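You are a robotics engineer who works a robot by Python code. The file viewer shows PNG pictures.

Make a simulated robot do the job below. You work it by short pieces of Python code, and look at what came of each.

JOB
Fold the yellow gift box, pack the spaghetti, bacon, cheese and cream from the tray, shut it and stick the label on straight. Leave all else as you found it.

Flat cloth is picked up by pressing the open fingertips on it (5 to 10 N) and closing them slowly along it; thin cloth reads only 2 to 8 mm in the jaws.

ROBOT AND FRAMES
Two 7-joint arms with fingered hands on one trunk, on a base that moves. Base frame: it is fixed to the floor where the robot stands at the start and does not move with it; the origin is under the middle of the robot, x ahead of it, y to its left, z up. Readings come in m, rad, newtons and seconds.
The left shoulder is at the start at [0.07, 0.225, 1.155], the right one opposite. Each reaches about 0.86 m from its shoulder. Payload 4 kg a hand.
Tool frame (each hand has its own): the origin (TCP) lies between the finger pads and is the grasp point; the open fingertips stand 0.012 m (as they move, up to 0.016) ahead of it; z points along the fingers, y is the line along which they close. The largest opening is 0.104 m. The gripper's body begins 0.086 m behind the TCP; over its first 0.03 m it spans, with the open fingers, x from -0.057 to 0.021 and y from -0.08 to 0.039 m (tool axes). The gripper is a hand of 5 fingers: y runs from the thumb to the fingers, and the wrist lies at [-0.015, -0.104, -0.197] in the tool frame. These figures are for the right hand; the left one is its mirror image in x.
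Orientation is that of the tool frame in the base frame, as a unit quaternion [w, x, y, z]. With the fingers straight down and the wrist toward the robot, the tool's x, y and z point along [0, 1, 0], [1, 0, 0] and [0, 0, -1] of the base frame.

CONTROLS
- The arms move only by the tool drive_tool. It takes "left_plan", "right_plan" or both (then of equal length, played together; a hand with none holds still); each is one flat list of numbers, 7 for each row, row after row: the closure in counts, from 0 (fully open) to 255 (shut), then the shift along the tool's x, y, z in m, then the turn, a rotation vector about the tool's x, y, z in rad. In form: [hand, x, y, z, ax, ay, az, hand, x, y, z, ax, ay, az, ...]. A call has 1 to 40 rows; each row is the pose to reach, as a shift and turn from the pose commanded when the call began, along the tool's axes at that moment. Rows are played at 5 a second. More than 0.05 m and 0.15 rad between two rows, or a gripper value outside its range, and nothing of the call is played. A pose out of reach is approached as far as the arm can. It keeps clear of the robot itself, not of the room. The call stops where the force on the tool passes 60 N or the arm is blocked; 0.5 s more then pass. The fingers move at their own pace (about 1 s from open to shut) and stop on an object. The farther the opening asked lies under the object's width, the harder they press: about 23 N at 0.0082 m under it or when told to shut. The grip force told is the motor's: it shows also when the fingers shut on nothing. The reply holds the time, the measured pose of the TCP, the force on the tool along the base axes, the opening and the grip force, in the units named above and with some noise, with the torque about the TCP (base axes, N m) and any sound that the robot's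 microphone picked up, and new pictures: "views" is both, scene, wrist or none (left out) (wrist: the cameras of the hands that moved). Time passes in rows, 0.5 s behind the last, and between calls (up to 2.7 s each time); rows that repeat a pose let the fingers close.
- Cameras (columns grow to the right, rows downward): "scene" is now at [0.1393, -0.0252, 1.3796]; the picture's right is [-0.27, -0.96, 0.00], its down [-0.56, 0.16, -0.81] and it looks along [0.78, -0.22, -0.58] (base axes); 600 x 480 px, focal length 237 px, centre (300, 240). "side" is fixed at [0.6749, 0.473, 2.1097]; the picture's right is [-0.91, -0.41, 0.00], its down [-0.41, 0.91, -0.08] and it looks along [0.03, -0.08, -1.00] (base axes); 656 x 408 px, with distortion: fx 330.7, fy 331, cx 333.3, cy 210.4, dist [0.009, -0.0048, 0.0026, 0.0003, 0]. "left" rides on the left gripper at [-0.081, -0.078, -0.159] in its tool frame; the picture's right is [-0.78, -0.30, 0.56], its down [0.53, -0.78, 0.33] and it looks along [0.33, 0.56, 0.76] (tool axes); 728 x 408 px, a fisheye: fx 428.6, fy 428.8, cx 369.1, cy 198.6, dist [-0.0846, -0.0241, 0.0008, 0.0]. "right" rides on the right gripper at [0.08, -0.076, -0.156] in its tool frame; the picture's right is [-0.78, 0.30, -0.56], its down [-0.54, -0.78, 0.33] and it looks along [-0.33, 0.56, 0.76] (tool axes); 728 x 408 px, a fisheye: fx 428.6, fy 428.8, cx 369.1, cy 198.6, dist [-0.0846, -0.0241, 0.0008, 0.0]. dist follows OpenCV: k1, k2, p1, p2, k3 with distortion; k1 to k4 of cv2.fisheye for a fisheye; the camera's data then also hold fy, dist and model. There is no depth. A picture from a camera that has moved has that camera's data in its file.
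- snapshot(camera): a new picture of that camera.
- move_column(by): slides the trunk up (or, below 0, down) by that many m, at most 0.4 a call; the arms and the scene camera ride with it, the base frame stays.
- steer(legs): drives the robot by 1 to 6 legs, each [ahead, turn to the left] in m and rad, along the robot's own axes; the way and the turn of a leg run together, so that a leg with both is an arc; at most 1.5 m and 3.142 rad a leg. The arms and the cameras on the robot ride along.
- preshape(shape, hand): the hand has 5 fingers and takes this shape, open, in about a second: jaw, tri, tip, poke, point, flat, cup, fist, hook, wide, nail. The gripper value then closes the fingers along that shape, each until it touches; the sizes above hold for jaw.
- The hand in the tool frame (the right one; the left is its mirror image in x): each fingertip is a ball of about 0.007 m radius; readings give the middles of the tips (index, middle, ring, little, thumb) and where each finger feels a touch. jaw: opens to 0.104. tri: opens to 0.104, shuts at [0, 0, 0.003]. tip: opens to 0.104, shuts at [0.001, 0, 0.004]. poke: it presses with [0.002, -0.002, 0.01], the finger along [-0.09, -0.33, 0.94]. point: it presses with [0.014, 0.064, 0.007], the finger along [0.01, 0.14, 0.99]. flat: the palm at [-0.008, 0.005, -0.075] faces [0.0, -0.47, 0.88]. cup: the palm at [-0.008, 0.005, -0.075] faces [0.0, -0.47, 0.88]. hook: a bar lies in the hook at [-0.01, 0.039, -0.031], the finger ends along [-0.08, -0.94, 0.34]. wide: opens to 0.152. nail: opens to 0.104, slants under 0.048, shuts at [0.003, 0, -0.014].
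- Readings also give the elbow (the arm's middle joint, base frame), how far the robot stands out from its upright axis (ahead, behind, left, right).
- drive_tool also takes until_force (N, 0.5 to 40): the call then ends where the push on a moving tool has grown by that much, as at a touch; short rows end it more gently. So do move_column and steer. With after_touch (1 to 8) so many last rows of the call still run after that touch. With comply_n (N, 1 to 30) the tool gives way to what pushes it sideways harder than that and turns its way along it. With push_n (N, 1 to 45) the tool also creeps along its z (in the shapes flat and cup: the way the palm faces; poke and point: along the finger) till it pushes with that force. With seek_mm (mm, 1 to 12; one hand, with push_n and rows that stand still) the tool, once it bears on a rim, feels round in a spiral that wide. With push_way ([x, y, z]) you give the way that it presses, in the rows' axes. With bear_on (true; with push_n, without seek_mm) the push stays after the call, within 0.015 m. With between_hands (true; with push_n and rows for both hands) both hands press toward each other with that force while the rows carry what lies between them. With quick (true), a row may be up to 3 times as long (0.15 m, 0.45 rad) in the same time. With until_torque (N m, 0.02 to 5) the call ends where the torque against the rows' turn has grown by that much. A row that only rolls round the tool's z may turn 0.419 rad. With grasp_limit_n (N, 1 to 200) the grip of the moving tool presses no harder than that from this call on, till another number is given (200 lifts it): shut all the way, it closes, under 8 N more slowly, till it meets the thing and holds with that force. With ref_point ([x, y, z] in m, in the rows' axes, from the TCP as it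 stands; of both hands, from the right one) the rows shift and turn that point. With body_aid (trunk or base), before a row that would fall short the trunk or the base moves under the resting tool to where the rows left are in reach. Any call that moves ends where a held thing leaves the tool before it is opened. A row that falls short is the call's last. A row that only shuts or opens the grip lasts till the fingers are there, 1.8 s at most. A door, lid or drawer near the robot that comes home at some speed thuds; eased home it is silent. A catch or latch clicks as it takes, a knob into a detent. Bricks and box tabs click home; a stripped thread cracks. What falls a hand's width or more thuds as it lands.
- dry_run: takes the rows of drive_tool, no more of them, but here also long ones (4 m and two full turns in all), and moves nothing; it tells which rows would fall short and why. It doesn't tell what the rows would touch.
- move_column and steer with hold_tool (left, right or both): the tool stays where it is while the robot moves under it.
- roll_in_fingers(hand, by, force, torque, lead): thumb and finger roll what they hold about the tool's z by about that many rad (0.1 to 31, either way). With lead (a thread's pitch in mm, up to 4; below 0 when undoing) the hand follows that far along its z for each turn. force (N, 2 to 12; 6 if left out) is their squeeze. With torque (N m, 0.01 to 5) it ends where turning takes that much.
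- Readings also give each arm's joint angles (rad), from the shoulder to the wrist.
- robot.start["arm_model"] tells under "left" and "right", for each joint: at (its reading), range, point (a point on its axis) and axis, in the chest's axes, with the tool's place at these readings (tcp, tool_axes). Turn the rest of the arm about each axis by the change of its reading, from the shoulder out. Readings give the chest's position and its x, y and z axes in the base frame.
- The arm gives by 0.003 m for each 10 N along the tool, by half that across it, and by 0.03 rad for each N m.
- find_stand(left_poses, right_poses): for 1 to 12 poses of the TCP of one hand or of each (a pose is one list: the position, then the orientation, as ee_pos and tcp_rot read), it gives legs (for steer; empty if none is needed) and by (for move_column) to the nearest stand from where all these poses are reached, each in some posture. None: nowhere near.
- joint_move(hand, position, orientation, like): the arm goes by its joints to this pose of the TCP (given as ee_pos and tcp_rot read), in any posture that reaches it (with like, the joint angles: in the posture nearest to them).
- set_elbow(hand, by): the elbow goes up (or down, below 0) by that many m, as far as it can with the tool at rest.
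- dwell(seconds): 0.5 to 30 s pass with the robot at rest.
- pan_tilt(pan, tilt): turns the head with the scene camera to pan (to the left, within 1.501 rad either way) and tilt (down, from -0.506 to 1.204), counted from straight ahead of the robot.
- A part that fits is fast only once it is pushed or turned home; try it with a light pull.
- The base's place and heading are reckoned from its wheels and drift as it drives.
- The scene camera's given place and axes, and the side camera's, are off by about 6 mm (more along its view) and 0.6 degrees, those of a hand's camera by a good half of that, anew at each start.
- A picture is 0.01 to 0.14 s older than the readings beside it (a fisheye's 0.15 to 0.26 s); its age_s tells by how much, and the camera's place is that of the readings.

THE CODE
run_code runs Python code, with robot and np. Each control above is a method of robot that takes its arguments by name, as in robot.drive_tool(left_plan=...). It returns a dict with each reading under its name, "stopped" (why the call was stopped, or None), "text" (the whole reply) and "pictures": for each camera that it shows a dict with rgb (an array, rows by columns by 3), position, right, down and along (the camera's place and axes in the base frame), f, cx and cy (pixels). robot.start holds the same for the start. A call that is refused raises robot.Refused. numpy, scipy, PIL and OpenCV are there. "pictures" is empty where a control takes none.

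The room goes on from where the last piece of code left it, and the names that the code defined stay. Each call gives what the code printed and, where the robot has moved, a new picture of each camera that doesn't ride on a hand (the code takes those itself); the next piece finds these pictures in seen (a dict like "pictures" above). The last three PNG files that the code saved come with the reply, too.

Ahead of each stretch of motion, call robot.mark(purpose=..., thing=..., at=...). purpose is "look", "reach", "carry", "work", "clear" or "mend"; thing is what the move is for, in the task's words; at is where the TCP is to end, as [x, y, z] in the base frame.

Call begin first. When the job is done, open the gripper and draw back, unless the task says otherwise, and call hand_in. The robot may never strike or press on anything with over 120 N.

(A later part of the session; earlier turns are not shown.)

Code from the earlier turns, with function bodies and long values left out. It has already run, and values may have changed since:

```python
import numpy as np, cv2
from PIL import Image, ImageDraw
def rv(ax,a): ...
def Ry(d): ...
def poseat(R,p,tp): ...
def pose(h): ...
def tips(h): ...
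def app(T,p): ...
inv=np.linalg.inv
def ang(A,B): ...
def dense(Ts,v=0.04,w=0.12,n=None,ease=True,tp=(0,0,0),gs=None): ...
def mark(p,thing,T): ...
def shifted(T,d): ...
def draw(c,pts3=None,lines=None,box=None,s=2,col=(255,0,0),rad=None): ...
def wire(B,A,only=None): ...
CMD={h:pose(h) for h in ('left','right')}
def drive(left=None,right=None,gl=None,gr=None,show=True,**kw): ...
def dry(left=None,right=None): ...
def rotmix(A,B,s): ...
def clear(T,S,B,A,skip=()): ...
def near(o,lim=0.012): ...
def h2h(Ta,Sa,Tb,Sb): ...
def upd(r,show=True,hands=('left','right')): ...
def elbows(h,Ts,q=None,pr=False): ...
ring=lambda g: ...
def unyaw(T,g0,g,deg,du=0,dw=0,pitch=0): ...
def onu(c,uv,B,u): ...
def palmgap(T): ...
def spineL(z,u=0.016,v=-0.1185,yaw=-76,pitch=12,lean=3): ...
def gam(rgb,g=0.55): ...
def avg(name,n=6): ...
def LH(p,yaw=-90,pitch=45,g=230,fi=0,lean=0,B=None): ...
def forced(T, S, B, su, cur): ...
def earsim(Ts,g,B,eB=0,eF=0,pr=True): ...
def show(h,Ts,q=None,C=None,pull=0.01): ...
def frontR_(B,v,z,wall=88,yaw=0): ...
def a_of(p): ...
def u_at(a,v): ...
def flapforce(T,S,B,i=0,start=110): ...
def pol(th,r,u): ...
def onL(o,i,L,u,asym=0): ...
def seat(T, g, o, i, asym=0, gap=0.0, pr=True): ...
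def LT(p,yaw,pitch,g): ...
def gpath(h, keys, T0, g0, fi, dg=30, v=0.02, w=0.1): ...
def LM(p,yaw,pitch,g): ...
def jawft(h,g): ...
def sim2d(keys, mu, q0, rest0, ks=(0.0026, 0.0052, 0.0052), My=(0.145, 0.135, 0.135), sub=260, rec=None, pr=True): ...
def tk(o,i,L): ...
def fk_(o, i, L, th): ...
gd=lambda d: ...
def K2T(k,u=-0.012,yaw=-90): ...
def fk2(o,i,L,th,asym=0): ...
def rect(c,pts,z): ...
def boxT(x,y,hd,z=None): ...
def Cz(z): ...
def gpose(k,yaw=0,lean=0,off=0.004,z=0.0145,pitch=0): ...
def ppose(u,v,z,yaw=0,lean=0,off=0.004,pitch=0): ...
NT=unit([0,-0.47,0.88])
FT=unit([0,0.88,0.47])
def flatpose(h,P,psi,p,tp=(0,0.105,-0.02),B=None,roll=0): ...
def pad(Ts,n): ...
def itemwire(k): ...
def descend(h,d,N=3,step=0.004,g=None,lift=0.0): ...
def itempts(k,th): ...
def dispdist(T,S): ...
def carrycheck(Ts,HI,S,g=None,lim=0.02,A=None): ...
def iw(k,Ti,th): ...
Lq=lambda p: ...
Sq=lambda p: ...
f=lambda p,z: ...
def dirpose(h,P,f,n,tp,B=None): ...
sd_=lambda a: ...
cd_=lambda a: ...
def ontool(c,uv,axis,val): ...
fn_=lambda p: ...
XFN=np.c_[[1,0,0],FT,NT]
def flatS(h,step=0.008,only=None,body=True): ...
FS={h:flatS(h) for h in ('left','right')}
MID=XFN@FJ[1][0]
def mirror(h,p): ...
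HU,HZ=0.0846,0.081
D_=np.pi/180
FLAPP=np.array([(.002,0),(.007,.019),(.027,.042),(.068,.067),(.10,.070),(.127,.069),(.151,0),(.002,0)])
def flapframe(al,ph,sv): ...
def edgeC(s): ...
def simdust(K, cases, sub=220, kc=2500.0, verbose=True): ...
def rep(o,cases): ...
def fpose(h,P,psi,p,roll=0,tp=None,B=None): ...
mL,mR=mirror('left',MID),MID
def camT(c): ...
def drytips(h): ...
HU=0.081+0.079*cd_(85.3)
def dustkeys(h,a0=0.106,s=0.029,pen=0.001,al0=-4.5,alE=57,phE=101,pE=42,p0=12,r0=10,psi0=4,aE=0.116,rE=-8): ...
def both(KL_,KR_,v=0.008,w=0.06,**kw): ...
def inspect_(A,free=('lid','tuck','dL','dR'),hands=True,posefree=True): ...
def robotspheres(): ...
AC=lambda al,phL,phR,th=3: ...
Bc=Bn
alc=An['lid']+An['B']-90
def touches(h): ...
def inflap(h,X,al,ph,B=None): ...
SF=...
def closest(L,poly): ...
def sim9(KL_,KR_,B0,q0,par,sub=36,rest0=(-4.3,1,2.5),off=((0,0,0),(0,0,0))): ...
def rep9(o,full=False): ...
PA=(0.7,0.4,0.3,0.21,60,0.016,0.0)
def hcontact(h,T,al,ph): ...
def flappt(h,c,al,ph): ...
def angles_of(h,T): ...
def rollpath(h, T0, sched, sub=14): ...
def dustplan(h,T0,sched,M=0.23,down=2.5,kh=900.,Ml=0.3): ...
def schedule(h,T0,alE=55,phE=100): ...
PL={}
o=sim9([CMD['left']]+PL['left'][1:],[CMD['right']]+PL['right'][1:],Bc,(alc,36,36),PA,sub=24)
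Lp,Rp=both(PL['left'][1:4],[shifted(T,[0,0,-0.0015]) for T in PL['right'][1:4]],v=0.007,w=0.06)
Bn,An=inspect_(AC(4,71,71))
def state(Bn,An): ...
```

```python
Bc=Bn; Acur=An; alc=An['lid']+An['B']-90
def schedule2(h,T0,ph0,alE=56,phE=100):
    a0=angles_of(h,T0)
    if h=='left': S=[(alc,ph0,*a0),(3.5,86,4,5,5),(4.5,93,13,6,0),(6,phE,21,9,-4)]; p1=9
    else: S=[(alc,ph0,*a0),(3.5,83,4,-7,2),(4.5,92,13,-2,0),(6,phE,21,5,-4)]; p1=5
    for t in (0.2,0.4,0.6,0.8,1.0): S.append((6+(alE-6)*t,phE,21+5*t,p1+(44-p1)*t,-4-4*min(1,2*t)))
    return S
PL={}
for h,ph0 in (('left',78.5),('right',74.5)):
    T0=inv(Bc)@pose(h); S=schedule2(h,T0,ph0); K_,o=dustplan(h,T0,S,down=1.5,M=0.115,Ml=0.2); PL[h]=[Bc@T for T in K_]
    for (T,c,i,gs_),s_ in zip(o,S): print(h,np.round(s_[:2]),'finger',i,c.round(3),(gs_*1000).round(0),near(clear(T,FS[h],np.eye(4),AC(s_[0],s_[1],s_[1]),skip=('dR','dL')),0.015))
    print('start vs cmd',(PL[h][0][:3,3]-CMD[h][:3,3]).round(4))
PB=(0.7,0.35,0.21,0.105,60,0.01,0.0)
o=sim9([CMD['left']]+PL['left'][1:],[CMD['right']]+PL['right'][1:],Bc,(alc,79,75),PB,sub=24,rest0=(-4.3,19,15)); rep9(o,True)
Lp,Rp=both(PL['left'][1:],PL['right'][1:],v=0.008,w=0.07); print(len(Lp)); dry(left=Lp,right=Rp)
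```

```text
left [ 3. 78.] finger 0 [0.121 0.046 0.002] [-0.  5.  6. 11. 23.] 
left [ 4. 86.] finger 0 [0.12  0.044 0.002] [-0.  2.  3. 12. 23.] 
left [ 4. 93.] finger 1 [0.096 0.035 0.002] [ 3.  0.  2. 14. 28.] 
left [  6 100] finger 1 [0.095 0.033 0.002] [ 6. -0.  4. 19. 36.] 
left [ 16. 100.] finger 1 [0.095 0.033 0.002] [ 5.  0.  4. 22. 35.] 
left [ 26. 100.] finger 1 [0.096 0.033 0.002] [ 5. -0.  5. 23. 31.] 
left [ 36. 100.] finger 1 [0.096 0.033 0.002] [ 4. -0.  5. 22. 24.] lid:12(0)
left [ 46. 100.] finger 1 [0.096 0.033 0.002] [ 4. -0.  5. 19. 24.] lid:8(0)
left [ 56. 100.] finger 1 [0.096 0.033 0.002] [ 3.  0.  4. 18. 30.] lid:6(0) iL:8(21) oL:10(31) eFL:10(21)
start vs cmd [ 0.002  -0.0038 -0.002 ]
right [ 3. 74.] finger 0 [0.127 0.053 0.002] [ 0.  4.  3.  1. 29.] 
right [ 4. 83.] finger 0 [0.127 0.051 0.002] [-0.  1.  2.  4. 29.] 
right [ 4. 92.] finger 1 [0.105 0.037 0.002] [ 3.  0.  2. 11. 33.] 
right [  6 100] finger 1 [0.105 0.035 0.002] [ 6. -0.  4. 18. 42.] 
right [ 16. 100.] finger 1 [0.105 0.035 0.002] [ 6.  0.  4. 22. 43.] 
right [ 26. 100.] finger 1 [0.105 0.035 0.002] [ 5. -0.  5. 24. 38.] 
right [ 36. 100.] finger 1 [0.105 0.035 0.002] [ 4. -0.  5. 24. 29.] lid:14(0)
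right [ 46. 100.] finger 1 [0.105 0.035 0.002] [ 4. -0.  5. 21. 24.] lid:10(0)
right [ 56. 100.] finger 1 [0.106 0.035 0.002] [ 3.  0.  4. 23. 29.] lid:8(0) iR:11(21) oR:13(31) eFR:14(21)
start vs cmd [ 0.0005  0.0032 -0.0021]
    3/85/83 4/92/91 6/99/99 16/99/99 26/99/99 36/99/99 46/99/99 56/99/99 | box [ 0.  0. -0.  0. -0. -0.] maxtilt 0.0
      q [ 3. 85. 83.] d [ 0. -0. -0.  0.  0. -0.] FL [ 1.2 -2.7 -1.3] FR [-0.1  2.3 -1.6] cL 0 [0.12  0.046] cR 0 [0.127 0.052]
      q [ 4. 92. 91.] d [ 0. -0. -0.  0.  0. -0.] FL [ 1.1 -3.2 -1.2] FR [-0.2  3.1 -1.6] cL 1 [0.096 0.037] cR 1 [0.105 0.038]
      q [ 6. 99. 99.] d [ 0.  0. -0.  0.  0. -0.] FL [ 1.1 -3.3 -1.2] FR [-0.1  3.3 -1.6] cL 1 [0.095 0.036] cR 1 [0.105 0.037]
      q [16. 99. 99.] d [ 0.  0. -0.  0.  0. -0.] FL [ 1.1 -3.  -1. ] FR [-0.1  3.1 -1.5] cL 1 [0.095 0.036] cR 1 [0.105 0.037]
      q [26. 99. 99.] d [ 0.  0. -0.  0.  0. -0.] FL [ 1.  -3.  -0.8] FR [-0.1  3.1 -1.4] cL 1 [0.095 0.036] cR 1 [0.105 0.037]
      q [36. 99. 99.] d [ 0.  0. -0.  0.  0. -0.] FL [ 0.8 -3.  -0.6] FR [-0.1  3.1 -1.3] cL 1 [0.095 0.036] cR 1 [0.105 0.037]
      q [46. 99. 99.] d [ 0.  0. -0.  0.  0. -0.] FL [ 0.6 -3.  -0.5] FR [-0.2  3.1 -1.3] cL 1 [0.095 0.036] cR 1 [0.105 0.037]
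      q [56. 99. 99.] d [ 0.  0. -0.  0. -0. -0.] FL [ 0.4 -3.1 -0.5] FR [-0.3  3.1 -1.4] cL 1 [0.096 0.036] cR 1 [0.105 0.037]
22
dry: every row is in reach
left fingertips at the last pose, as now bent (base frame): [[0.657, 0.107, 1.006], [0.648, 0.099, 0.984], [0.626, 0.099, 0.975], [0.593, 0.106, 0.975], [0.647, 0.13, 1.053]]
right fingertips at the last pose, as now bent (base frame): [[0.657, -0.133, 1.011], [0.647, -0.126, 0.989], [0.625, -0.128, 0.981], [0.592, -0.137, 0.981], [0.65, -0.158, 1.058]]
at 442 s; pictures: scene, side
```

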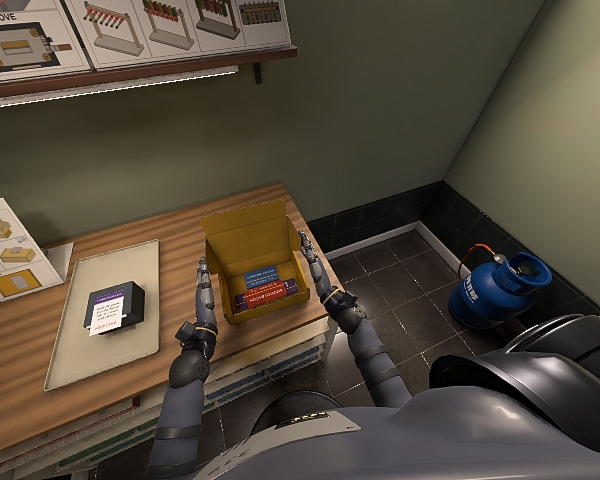

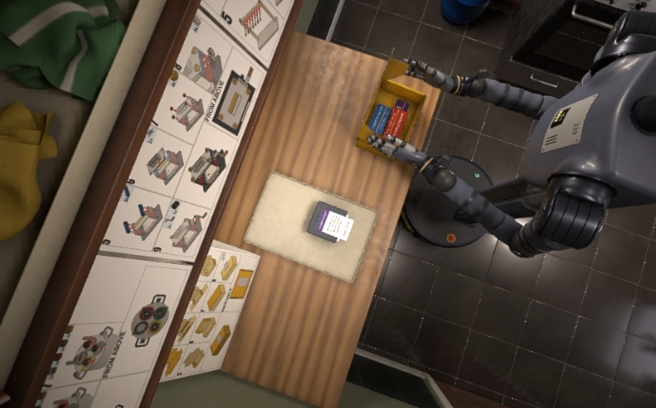

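```python
ev=Bc[:3,1]
PL['left']=[shifted(T,ev*0.001) for T in PL['left']]; PL['right']=[shifted(T,-ev*0.001) for T in PL['right']]
Lp,Rp=both(PL['left'][1:5],PL['right'][1:5],v=0.008,w=0.07); print(len(Lp))
drive(left=pad(Lp,len(Lp)+1),right=pad(Rp,len(Rp)+1),gl=0,gr=0)
Bn,An=inspect_(AC(16,100,100)); state(Bn,An)
Image.open('l.png').copy().save('z.png')
```

```text
12
t 444.8 stopped: None
  left [0.5967 0.0681 1.0867] F [-0.3, 0.7, 0.4] M [0.1, -0.1, 0.12] gap 0.0001 gf 0.1 q [-0.04  0.8  -0.69  2.    1.    0.    1.42]
  right [ 0.5943 -0.0999  1.09  ] F [1.4, -1.4, 0.6] M [-0.05, -0.04, -0.14] gap 0.0957 gf 0.1 q [-0.21  0.67 -0.35  1.94  2.05 -0.36  0.26]
  > left_touch: [-, [0.0119, 0.108, -0.0168], [0.0337, 0.0979, -0.0174], -, -]
  > right_touch: [-, [-0.0109, 0.1051, -0.0122], -, -, -]
  > left joints allow a turn about the tool's z of: [6.283, -3.142]
  > right joints allow a turn about the tool's z of: [3.142, -3.142]
  > stops so far: 1
  err left [0.0029 0.0007 0.0005] 0.006
  err right [ 0.001  -0.0006  0.0008] 0.006
fit [ 0.6638 -0.0127  2.2473] {'lid': (10.8, 0.1), 'tuck': (0.9, 0.6), 'dL': (99.1, 0.9), 'dR': (96.2, 1.0)} n [100, 235, 207, 213] med 0.87
alpha 6.1
left  touch 1 [-0.0119  0.0873 -0.0657] in flap [0.0843 0.0467 0.0039]
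left  touch 2 [-0.0337  0.0782 -0.0615] in flap [0.0687 0.065  0.0045]
left  cmd-meas at mid tip [-0.0029 -0.001  -0.0007] angles [21.9 16.1 -5.2] mid tip in flap [0.0857 0.0455 0.0096]
right  touch 1 [-0.0109  0.087  -0.0603] in flap [ 0.0962  0.0544 -0.0013]
right  cmd-meas at mid tip [-0.0012  0.0009 -0.0013] angles [21.8 12.6 -5.4] mid tip in flap [0.0964 0.0558 0.0043]
at 445 s; pictures: scene, side, a.png
```

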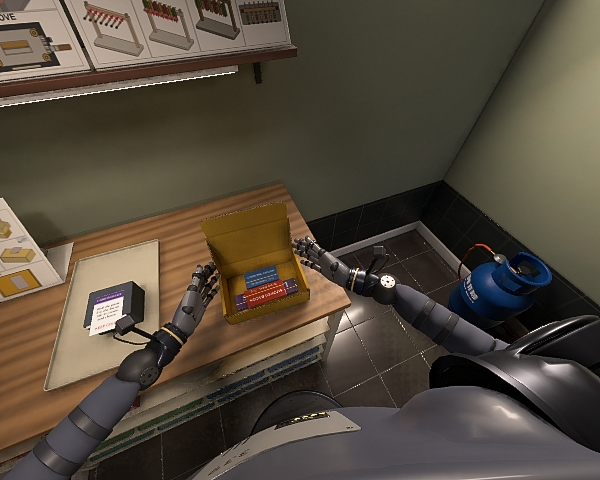

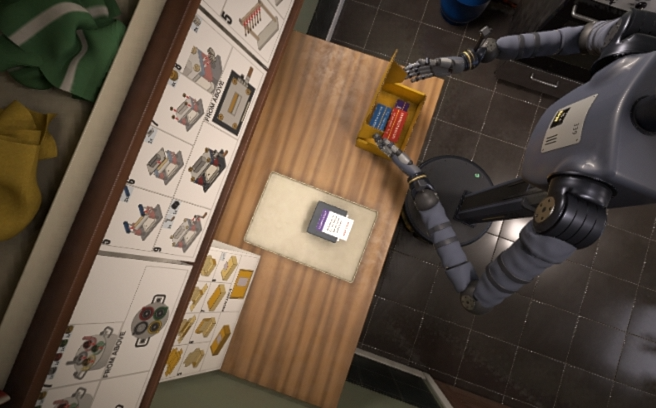

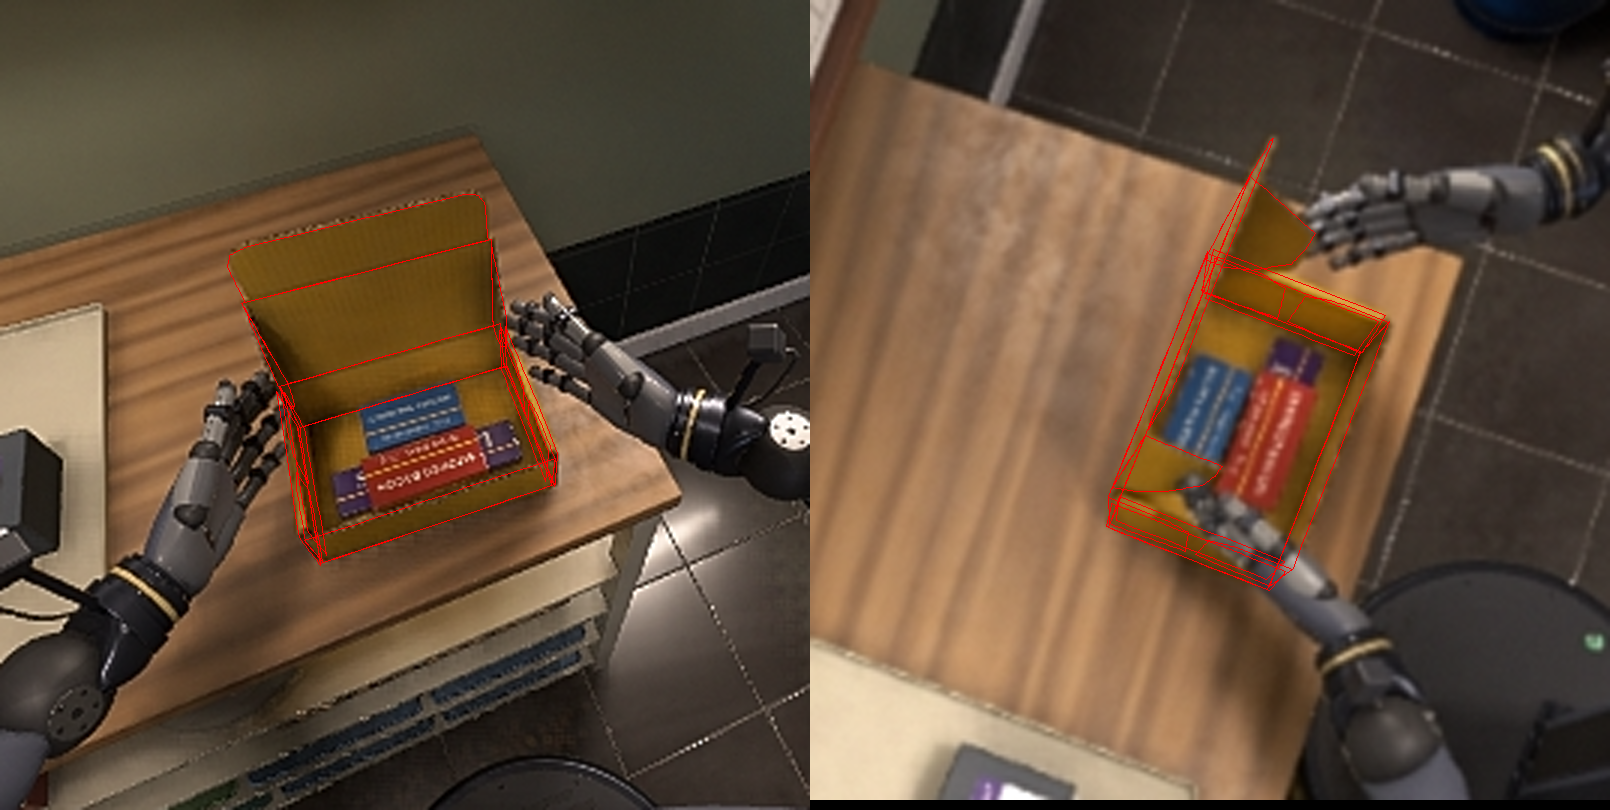

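```python
r=robot.dwell(seconds=2); upd(r)
Bn,An=inspect_(An); state(Bn,An)
cl_=avg('left',3); cr=avg('right',3)
Image.fromarray(cv2.resize(gam(cl_['rgb'],0.7),None,fx=2,fy=2,interpolation=cv2.INTER_CUBIC)).save('l.png'); Image.fromarray(cv2.resize(gam(cr['rgb'],0.7),None,fx=2,fy=2,interpolation=cv2.INTER_CUBIC)).save('r.png')
```

```text
t 446.9 stopped: None
  left [0.5956 0.0682 1.0872] F [0.9, 2.5, -0.6] M [0.04, -0.01, 0.13] gap 0.0001 gf 0.0 q [-0.04  0.8  -0.69  2.    1.    0.    1.42]
  right [ 0.5943 -0.0994  1.0902] F [0.3, 0.2, 0.5] M [-0.1, -0.07, -0.13] gap 0.0957 gf 0.0 q [-0.21  0.67 -0.35  1.94  2.05 -0.36  0.26]
  > left_mean force: [0.13, 1.31, 0.22]
  > left_touch: [-, [0.0109, 0.1039, -0.011], -, -, -]
  > right_mean force: [0.38, -1.12, 0.42]
  > right_touch: [-, [-0.0107, 0.1059, -0.0134], -, -, -]
  > stops so far: 1
fit [ 0.6652 -0.0125  2.8194] {'lid': (8.3, 0.1), 'tuck': (1.8, 0.7), 'dL': (102.4, 0.8), 'dR': (96.4, 0.9)} n [95, 174, 218, 211] med 0.86
alpha 3.6
left  touch 1 [-0.0109  0.0865 -0.0587] in flap [0.0854 0.0553 0.0021]
left  cmd-meas at mid tip [-0.0017 -0.0012 -0.0012] angles [22.4 16.2 -5.2] mid tip in flap [0.0853 0.0545 0.007 ]
right  touch 1 [-0.0107  0.0871 -0.0617] in flap [0.0942 0.0599 0.0007]
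right  cmd-meas at mid tip [-0.0012  0.0004 -0.0017] angles [21.2 12.4 -5.7] mid tip in flap [0.0933 0.0605 0.0063]
at 447 s; pictures: scene, side, a.png, l.png, r.png
```

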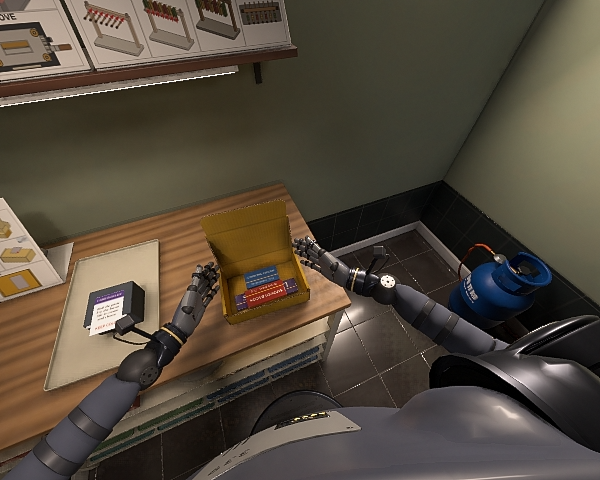

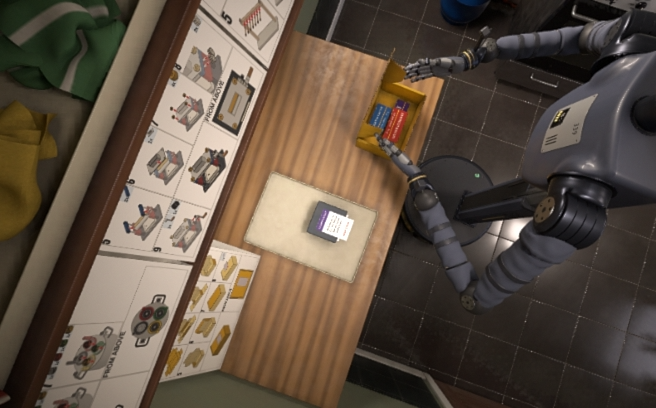

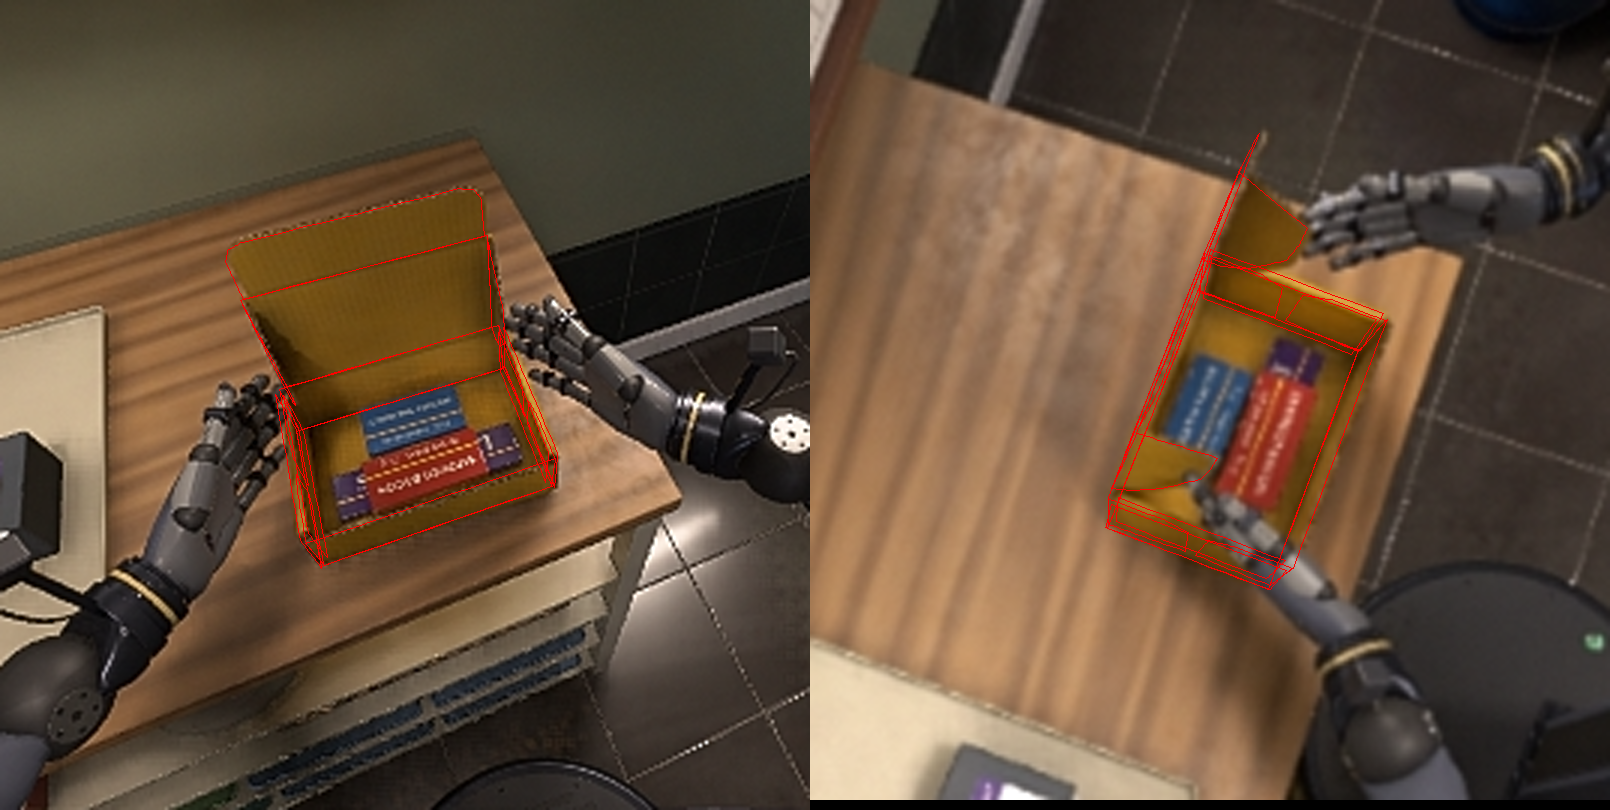

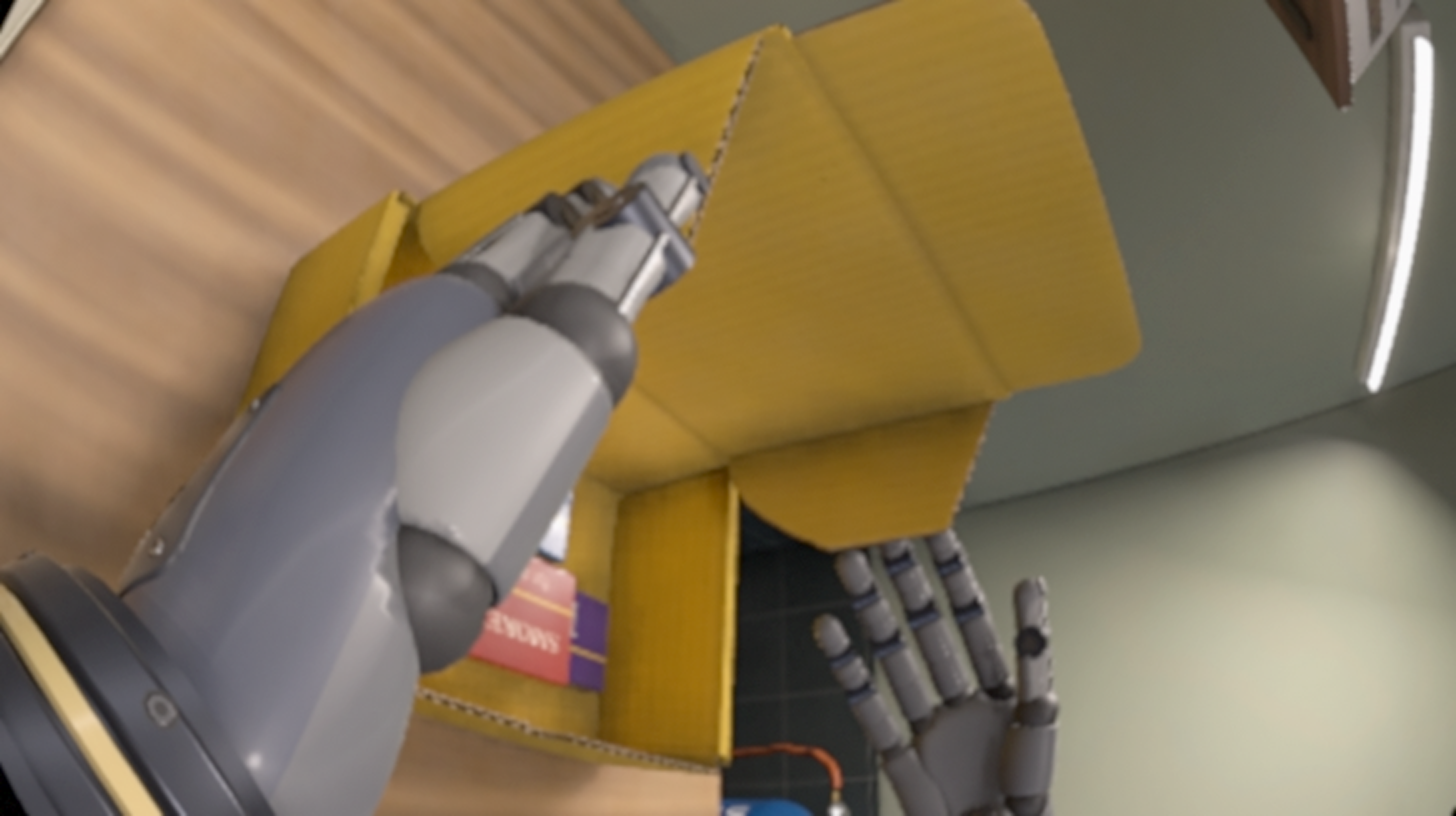

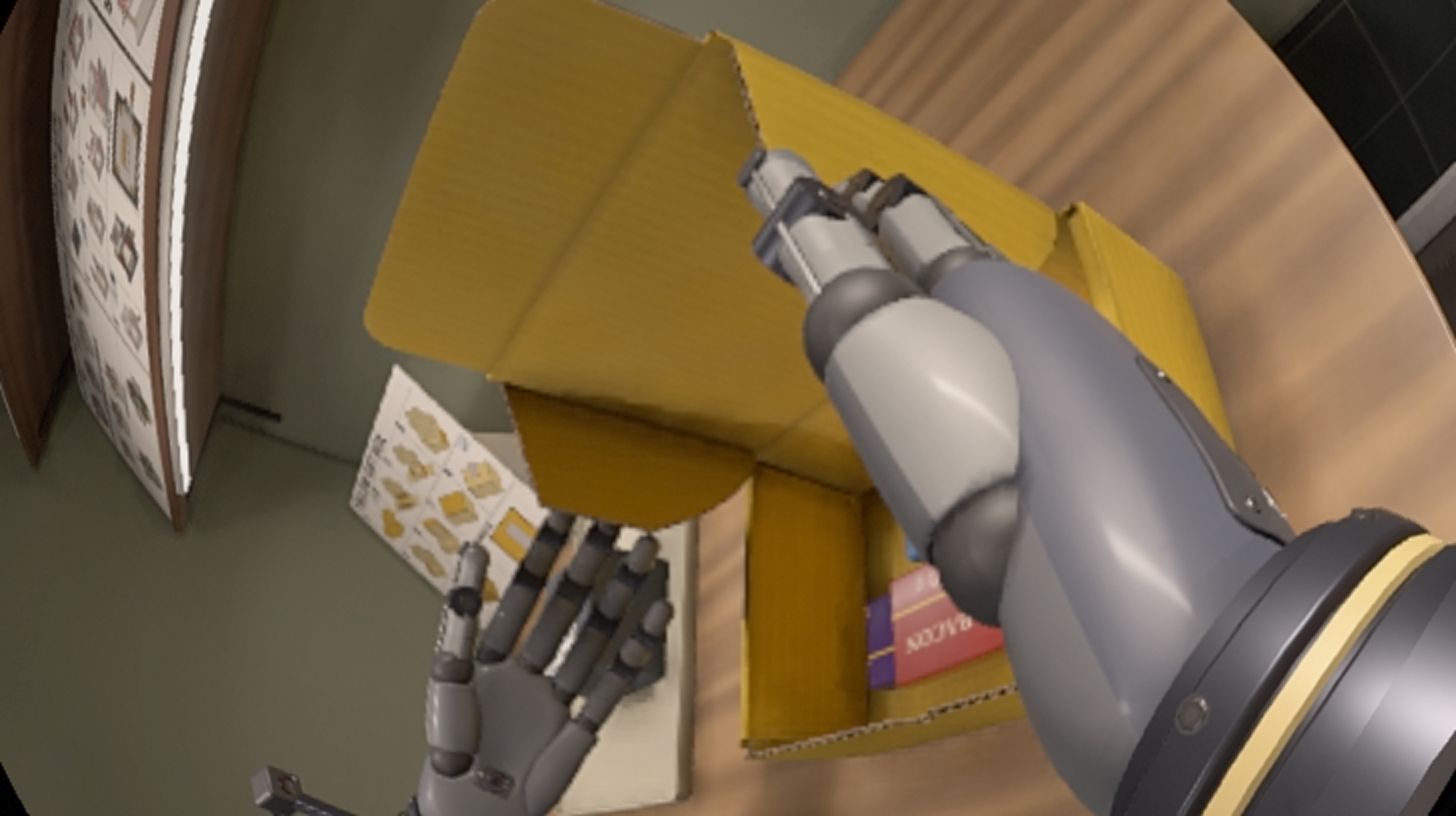

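```python
Bc=Bn; Acur=An; alc=An['lid']+An['B']-90; print(alc,An['tuck'])
TUCKP=np.array([(0,.111),(.054,.109),(.067,.103),(.072,.09),(.072,-.09),(.067,-.103),(.054,-.109),(0,-.111),(0,.111)])
def tuckframe(al,th):
    O=np.array([HU-0.158*sd_(al),0,HZ+0.158*cd_(al)]); t=al+th
    return O,np.array([-sd_(t),0,cd_(t)]),np.array([0,1.,0]),np.array([cd_(t),0,sd_(t)])
def hingeM(x,mx,k,Mp,M100):   # loading with softening, linear unloading; x,mx in rad
    xp=Mp/k; env=lambda y:np.where(y<xp,k*y,Mp+(M100-Mp)*(y-xp)/(100*D_-xp))
    mx=np.maximum(mx,x); sb=np.where(mx<xp,mx,xp+(57*D_-xp)*np.minimum(1,(mx-xp)/(100*D_-xp)))+1e-9
    return np.where(mx<xp,k*x,env(mx)*(1-(mx-x)/sb))
def simtuck(h,K,par,off=(0,0,0),q0=(-3,2),sub=30,rest=(-4.3,2),mx0=(0,0),drag=0.04,S=None):
    mu,k,Mp,M100,kh=par; kc=6000.; q=np.array(q0,float)*D_; rest=np.array(rest)*D_; mx=np.array(mx0,float)*D_; dh=np.zeros(3); ft=np.zeros((5,3)); Tp=None; out=[]; S=SF[h] if S is None else S; Fm=0
    for ki in range(len(K)-1):
        for T in dense([K[ki],K[ki+1]],n=sub,ease=False,tp=mirror(h,MID)):
            O,es,ev_,eo=tuckframe(*(q/D_)); R=np.array([es,ev_,eo]); X=app(T,S[...,:3].reshape(-1,3)).reshape(5,-1,3)+dh+off; L=(X-O)@R.T; cl=closest(L,TUCKP); dv=cl-L; ds=np.linalg.norm(dv,axis=-1); gap=ds-S[...,3]; jj=gap.argmin(1); I=np.arange(5)
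            c=cl[I,jj]; nn=(dv/ds[...,None])[I,jj]@R; gp=gap[I,jj]; cw=c@R+O; J=np.zeros((5,3,5)); J[:,:,0]=np.cross([0,-1.,0],cw-[HU,0,HZ]); J[:,:,1]=np.cross([0,-1.,0],cw-O); J[:,:,2:]=-np.eye(3)
            p=cw-dh-off; vh=0*p if Tp is None else p-app(Tp@inv(T),p); Tp=T; dq=np.zeros(5); Jn=np.einsum('fij,fi->fj',J,nn)
            for it in range(40):
                dx=J@dq; N=np.maximum(-(gp+Jn@dq),0)*kc; f=ft+kc*(vh-dx); f-=nn*(f*nn).sum(-1,keepdims=True); sc=np.minimum(1,mu*N/(np.linalg.norm(f,axis=-1)+1e-12)); f*=sc[:,None]
                F=N[:,None]*nn+f; tau=np.einsum('fij,fi->j',J,F); fr=np.array([0.008+drag,0.008]); tau[:2]-=hingeM(q+dq[:2]-rest,mx,k,Mp,M100)+fr*np.tanh(dq[:2]/0.0005); tau[0]+=0.045*np.sin(q[0]); tau[2:]-=kh*(dh+dq[2:])
                act=(gp+Jn@dq<2e-5)*kc; H=np.einsum('f,fi,fj->ij',act*(1-sc),Jn,Jn)+np.einsum('f,fki,fkj->ij',act*sc,J,J)+np.diag(np.r_[0.6+fr/np.maximum(abs(dq[:2]),0.0005),[kh]*3])
                d_=0.7*np.linalg.solve(H,tau); dq+=d_/max(1,abs(d_[:2]).max()/0.01)
            ft=f; q=q+dq[:2]; mx=np.maximum(mx,q-rest); dh=dh+dq[2:]; Fm=max(Fm,np.linalg.norm(F.sum(0)))
        out.append((q/D_,F.sum(0),N.argmax(),c[N.argmax()]))
    return out,Fm
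def toppose(h,P,gam_,p,tp,roll=0):
    sv=1 if h=='left' else -1; R=Ry(p); f=R@[cd_(gam_),-sv*sd_(gam_),0]; n=R@[0,0,-1.]; n=rv(f,np.radians(roll*sv))@n
    return dirpose(h,P,f,n,tp,np.eye(4))
def tuckkeys(h='right',v0=-0.03,gam_=20,s=0.04,th0=2,al0=-3):
    K=[]; tp=edgeC(s)+NT*0.005
    def edge(al,th,p,up_=0,back=0):
        O,es,ev_,eo=tuckframe(al,th); return toppose(h,O+es*0.072+eo*0.001+[back,v0,up_],gam_,p,tp)
    K=[edge(al0,th0,0,0.02,0.012),edge(al0,th0,0,0.005,0.01),edge(al0+4,th0+1,0,0.000),edge(al0+9,th0+5,-2,-0.002),edge(7,22,-5,-0.006),edge(6,38,-8,-0.005),edge(5,55,-10,-0.003),edge(4,72,-13,-0.002),edge(3,88,-17,-0.001),edge(3,100,-22,0.001),edge(3,107,-24,0.002)]
    return K
KT=tuckkeys(); PT=(0.5,0.55,0.22,0.11,1100.)
o,Fm=simtuck('right',KT,PT)
for r_ in o: print(r_[0].round(0),r_[1].round(1),r_[2],r_[3].round(3))
for par,off in ((PT,(0,0,0.004)),(PT,(0,0,-0.004)),(PT,(0.006,0,0)),(PT,(-0.006,0,0)),((0.4,0.55,0.22,0.11,1100.),(0,0,0)),((0.8,0.55,0.3,0.15,800.),(0,0,0))):
    o,Fm=simtuck('right',KT,par,off); print(par,off,' '.join('%.0f/%.0f'%tuple(r_[0]) for r_ in o),'Fmax %.1f'%Fm)
```

```text
3.6097132691671447 1.8470884893892083
[-3.  2.] [0. 0. 0.] 0 [ 0.072 -0.009  0.002]
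[-2.  4.] [-0.4  0.  -2. ] 3 [ 0.072 -0.072  0.002]
[4. 8.] [-0.1 -0.  -4.4] 3 [ 0.072 -0.073  0.002]
[ 5. 21.] [ 1.1 -0.  -8.9] 3 [ 0.072 -0.073  0.002]
[ 5. 38.] [ 1.6 -0.  -6.3] 3 [ 0.072 -0.074  0.002]
[ 3. 57.] [ 1.  -0.  -3.6] 3 [ 0.072 -0.074  0.002]
[ 2. 74.] [ 0.8 -0.  -2.5] 3 [ 0.072 -0.074  0.002]
[ 1. 90.] [ 0.7 -0.  -2.3] 3 [ 0.058 -0.071  0.002]
[  1. 102.] [ 0.5 -0.  -2. ] 3 [ 0.057 -0.071  0.002]
[  1. 109.] [ 0.4 -0.  -1.9] 3 [ 0.057 -0.071  0.002]
(0.5, 0.55, 0.22, 0.11, 1100.0) (0, 0, 0.004) -3/2 -3/3 2/7 4/20 2/39 1/57 2/71 1/87 -0/98 -0/106 Fmax 10.1
(0.5, 0.55, 0.22, 0.11, 1100.0) (0, 0, -0.004) -3/2 0/5 6/9 7/23 5/43 5/59 4/75 3/92 3/105 3/112 Fmax 9.4
(0.5, 0.55, 0.22, 0.11, 1100.0) (0.006, 0, 0) -3/2 -2/4 3/7 4/21 1/43 0/60 -1/77 -1/93 -2/104 -2/111 Fmax 10.4
(0.5, 0.55, 0.22, 0.11, 1100.0) (-0.006, 0, 0) -3/2 -1/5 5/8 8/18 8/34 5/54 4/72 3/88 3/100 2/107 Fmax 9.4
(0.4, 0.55, 0.22, 0.11, 1100.0) (0, 0, 0) -3/2 -2/4 4/8 7/19 5/39 3/57 2/74 1/90 1/102 1/109 Fmax 9.9
(0.8, 0.55, 0.3, 0.15, 800.0) (0, 0, 0) -3/2 -2/4 4/7 7/16 7/27 4/53 2/73 0/89 -0/101 -1/108 Fmax 10.9
at 447 s; pictures: none, as the robot has not moved
```

```python
KT=tuckkeys(gam_=15,s=0.048,v0=-0.02)
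for par,off in ((PT,(0,0,0)),(PT,(0,0,0.004)),(PT,(0,0,-0.004)),((0.4,0.55,0.22,0.11,1100.),(0,0,0))):
    o,Fm=simtuck('right',KT,par,off); print(off,' '.join('%.0f/%.0f(%d)'%(*r_[0],r_[2]) for r_ in o),'Fmax %.1f'%Fm,o[-1][3].round(3))
R0=CMD['right']; L0=CMD['left']; ST_=Bc@shifted(KT[0],[0,0,0.0]); P0=app(inv(Bc)@R0,mR); print(P0,app(KT[0],mR),np.degrees(ang(R0,ST_)))
Rk=[R0,poseat(R0[:3,:3],app(Bc,P0+[0.012,-0.025,0.002]),mR),poseat(rotmix(R0,ST_,0.12),app(Bc,[0.055,-0.175,0.195]),mR),poseat(rotmix(R0,ST_,0.4),app(Bc,[0.075,-0.18,0.27]),mR),poseat(rotmix(R0,ST_,0.75),app(Bc,[0.115,-0.125,0.345]),mR),poseat(rotmix(R0,ST_,0.97),app(Bc,[0.148,-0.04,0.345]),mR),ST_]
Rp=dense(Rk,v=0.028,w=0.11,tp=mR); n=len(Rp)
L1=shifted(L0,Bc[:3,:3]@[0.014,0.002,0.004]); Lp=pad(dense([L0,L1],n=4),n)
Aw=AC(-2,100,48,2)
for a,b in zip(Lp,Rp): print(app(inv(Bc)@b,mR).round(3),near(clear(b,FS['right'],Bc,Aw),0.025),'h2h %.0f'%(h2h(a,FS['left'],b,FS['right'])*1000))
print([round(h2h(L1,FS['left'],Bc@T,FS['right'])*1000) for T in KT])
for T,r_ in zip(KT[1:],o): print(near(clear(Bc@T,FS['right'],Bc,AC(r_[0][0],100,48,r_[0][1]),skip=('tuck',)),0.02),'| L',near(clear(L1,FS['left'],Bc,AC(r_[0][0],100,48,r_[0][1]),skip=('dL',)),0.02))
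dry(left=pad(Lp,len(Rp)+10),right=Rp+[Bc@T for T in KT[1:]]); elbows('right',Rp+[Bc@T for T in KT[1:]])
```

```text
(0, 0, 0) -3/2(0) -2/4(3) 3/7(3) 5/20(3) 3/41(3) 2/59(3) 1/75(3) -0/91(3) -1/102(3) -1/109(3) Fmax 10.1 [ 0.057 -0.061  0.002]
(0, 0, 0.004) -3/2(0) -3/3(3) 2/6(3) 4/18(3) 6/28(3) 2/54(3) 1/72(3) -1/87(3) -1/99(3) -2/106(3) Fmax 9.8 [ 0.059 -0.061  0.002]
(0, 0, -0.004) -3/2(0) 0/5(3) 5/9(3) 7/22(3) 6/42(3) 5/58(3) 4/75(3) 3/91(3) 3/105(3) 3/112(2) Fmax 9.5 [ 0.027 -0.033  0.002]
(0, 0, 0) -3/2(0) -2/4(3) 3/8(3) 5/20(3) 4/40(3) 3/57(3) 2/74(3) 1/90(3) 0/102(3) -0/109(3) Fmax 10.0 [ 0.055 -0.061  0.002]
[ 0.0205 -0.1146  0.1699] [ 0.1566 -0.0083  0.3309] 100.43512154156198
[ 0.026 -0.126  0.17 ] dR:23(1) h2h 225
[ 0.036 -0.146  0.173] dR:4(0) h2h 246
[ 0.048 -0.168  0.185] dR:2(0) h2h 269
[ 0.057 -0.176  0.199] dR:13(21) h2h 279
[ 0.062 -0.177  0.215] dR:18(21) h2h 283
[ 0.066 -0.179  0.232] dR:23(21) h2h 288
[ 0.069 -0.179  0.249]  h2h 292
[ 0.073 -0.18   0.265]  h2h 296
[ 0.079 -0.179  0.281]  h2h 298
[ 0.085 -0.174  0.298]  h2h 298
[ 0.092 -0.165  0.315]  h2h 295
[ 0.099 -0.153  0.33 ]  h2h 287
[ 0.107 -0.14   0.341]  h2h 276
[ 0.114 -0.126  0.345]  h2h 262
[ 0.123 -0.108  0.345]  h2h 244
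[ 0.133 -0.084  0.345]  h2h 222
[ 0.142 -0.057  0.345]  h2h 200
[ 0.15  -0.032  0.344]  h2h 181
[ 0.155 -0.016  0.335] tuck:15(39) h2h 165
[ 0.157 -0.008  0.331] tuck:10(39) h2h 157
[157, 148, 135, 125, 116, 111, 106, 102, 100, 95, 92]
 | L 
 | L 
 | L 
 | L 
 | L 
 | L 
 | L 
 | L 
 | L 
 | L 
dry: every row is in reach
left fingertips at the last pose, as now bent (base frame): [[0.699, 0.109, 1.07], [0.7, 0.099, 1.046], [0.687, 0.104, 1.026], [0.658, 0.111, 1.012], [0.666, 0.129, 1.108]]
right fingertips at the last pose, as now bent (base frame): [[0.705, -0.002, 1.111], [0.721, -0.02, 1.117], [0.718, -0.043, 1.115], [0.703, -0.072, 1.109], [0.657, 0.013, 1.091]]
right elbow end [ 0.273 -0.348  1.096] forearm-table [171, 176, 195, 213, 231, 250, 269, 287, 303, 320, 333, 340, 337, 330, 316, 300, 283, 269, 258, 253, 252, 252, 252, 253, 250, 243, 221, 190, 158, 142] q [ 0.09  0.43 -0.91  1.82 -1.25 -0.64  1.5 ] m 0.7
at 447 s; pictures: scene, side
```

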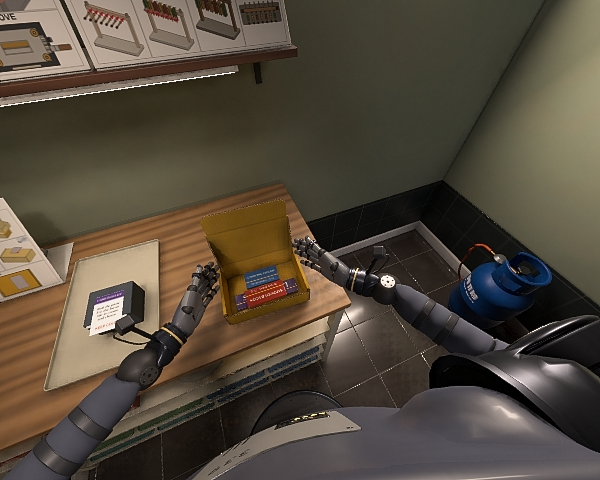

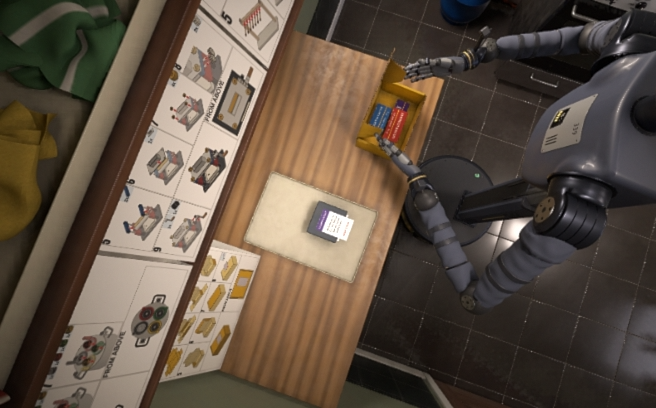

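```python
Rk=[R0,poseat(R0[:3,:3],app(Bc,P0+[0.012,-0.027,0.002]),mR),poseat(rotmix(R0,ST_,0.12),app(Bc,[0.052,-0.192,0.195]),mR),poseat(rotmix(R0,ST_,0.4),app(Bc,[0.075,-0.19,0.27]),mR),poseat(rotmix(R0,ST_,0.75),app(Bc,[0.115,-0.125,0.347]),mR),poseat(rotmix(R0,ST_,0.97),app(Bc,[0.148,-0.04,0.347]),mR),ST_]
Rp=dense(Rk,v=0.028,w=0.115,tp=mR); n=len(Rp); Lp=pad(dense([L0,L1],n=4),n)
mark('reach','yellow gift box (tuck flap)',ST_)
drive(left=Lp,right=Rp,gl=0,gr=0)
Bn,An=inspect_(AC(-2,100,50,2)); state(Bn,An)
cr=avg('right',3); draw(cr,lines=wire(Bn,An),pts3=tips('right'),rad=0.007).save('r.png')
```

```text
t 452.2 stopped: None
  left [0.6095 0.07   1.0899] F [0.2, 1.5, 0.8] M [0.03, -0.02, 0.1] gap 0.0001 gf 0.0 q [ 0.02  0.81 -0.72  1.98  1.02  0.    1.44]
  right [ 0.7419 -0.0289  1.1444] F [1.4, 0.5, -0.4] M [-0.02, -0.03, -0.02] gap 0.0957 gf 0.1 q [ 0.64  0.45 -0.9   2.    0.04 -1.14  0.82]
  > left_touch: [-, [0.0109, 0.1061, -0.0137], -, -, -]
  > left joints allow a turn about the tool's z of: [6.283, -3.142]
  > right joints allow a turn about the tool's z of: [1.396, -4.189]
  > stops so far: 1
  err left [ 0.0019 -0.0001 -0.0003] 0.005
  err right [0.0031 0.0006 0.001 ] 0.005
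fit [ 0.6659 -0.0246  1.5403] {'lid': (1.9, 0.2), 'tuck': (2.2, 0.6), 'dL': (86.5, 0.5), 'dR': (67.0, 4.0)} n [104, 166, 183, 55] med 1.0
alpha -2.8
left  touch 1 [-0.0109  0.0871 -0.0621] in flap [0.0813 0.0511 0.0039]
left  cmd-meas at mid tip [-0.0018 -0.0001  0.0002] angles [21.3 16.1 -5.5] mid tip in flap [0.0806 0.0512 0.0105]
right  cmd-meas at mid tip [-0.0034 -0.0003 -0.0007] angles [16.1  0.2 90. ] mid tip in flap [ 0.2538 -0.1029 -0.0871]
at 452 s; pictures: scene, side, a.png, r.png
```

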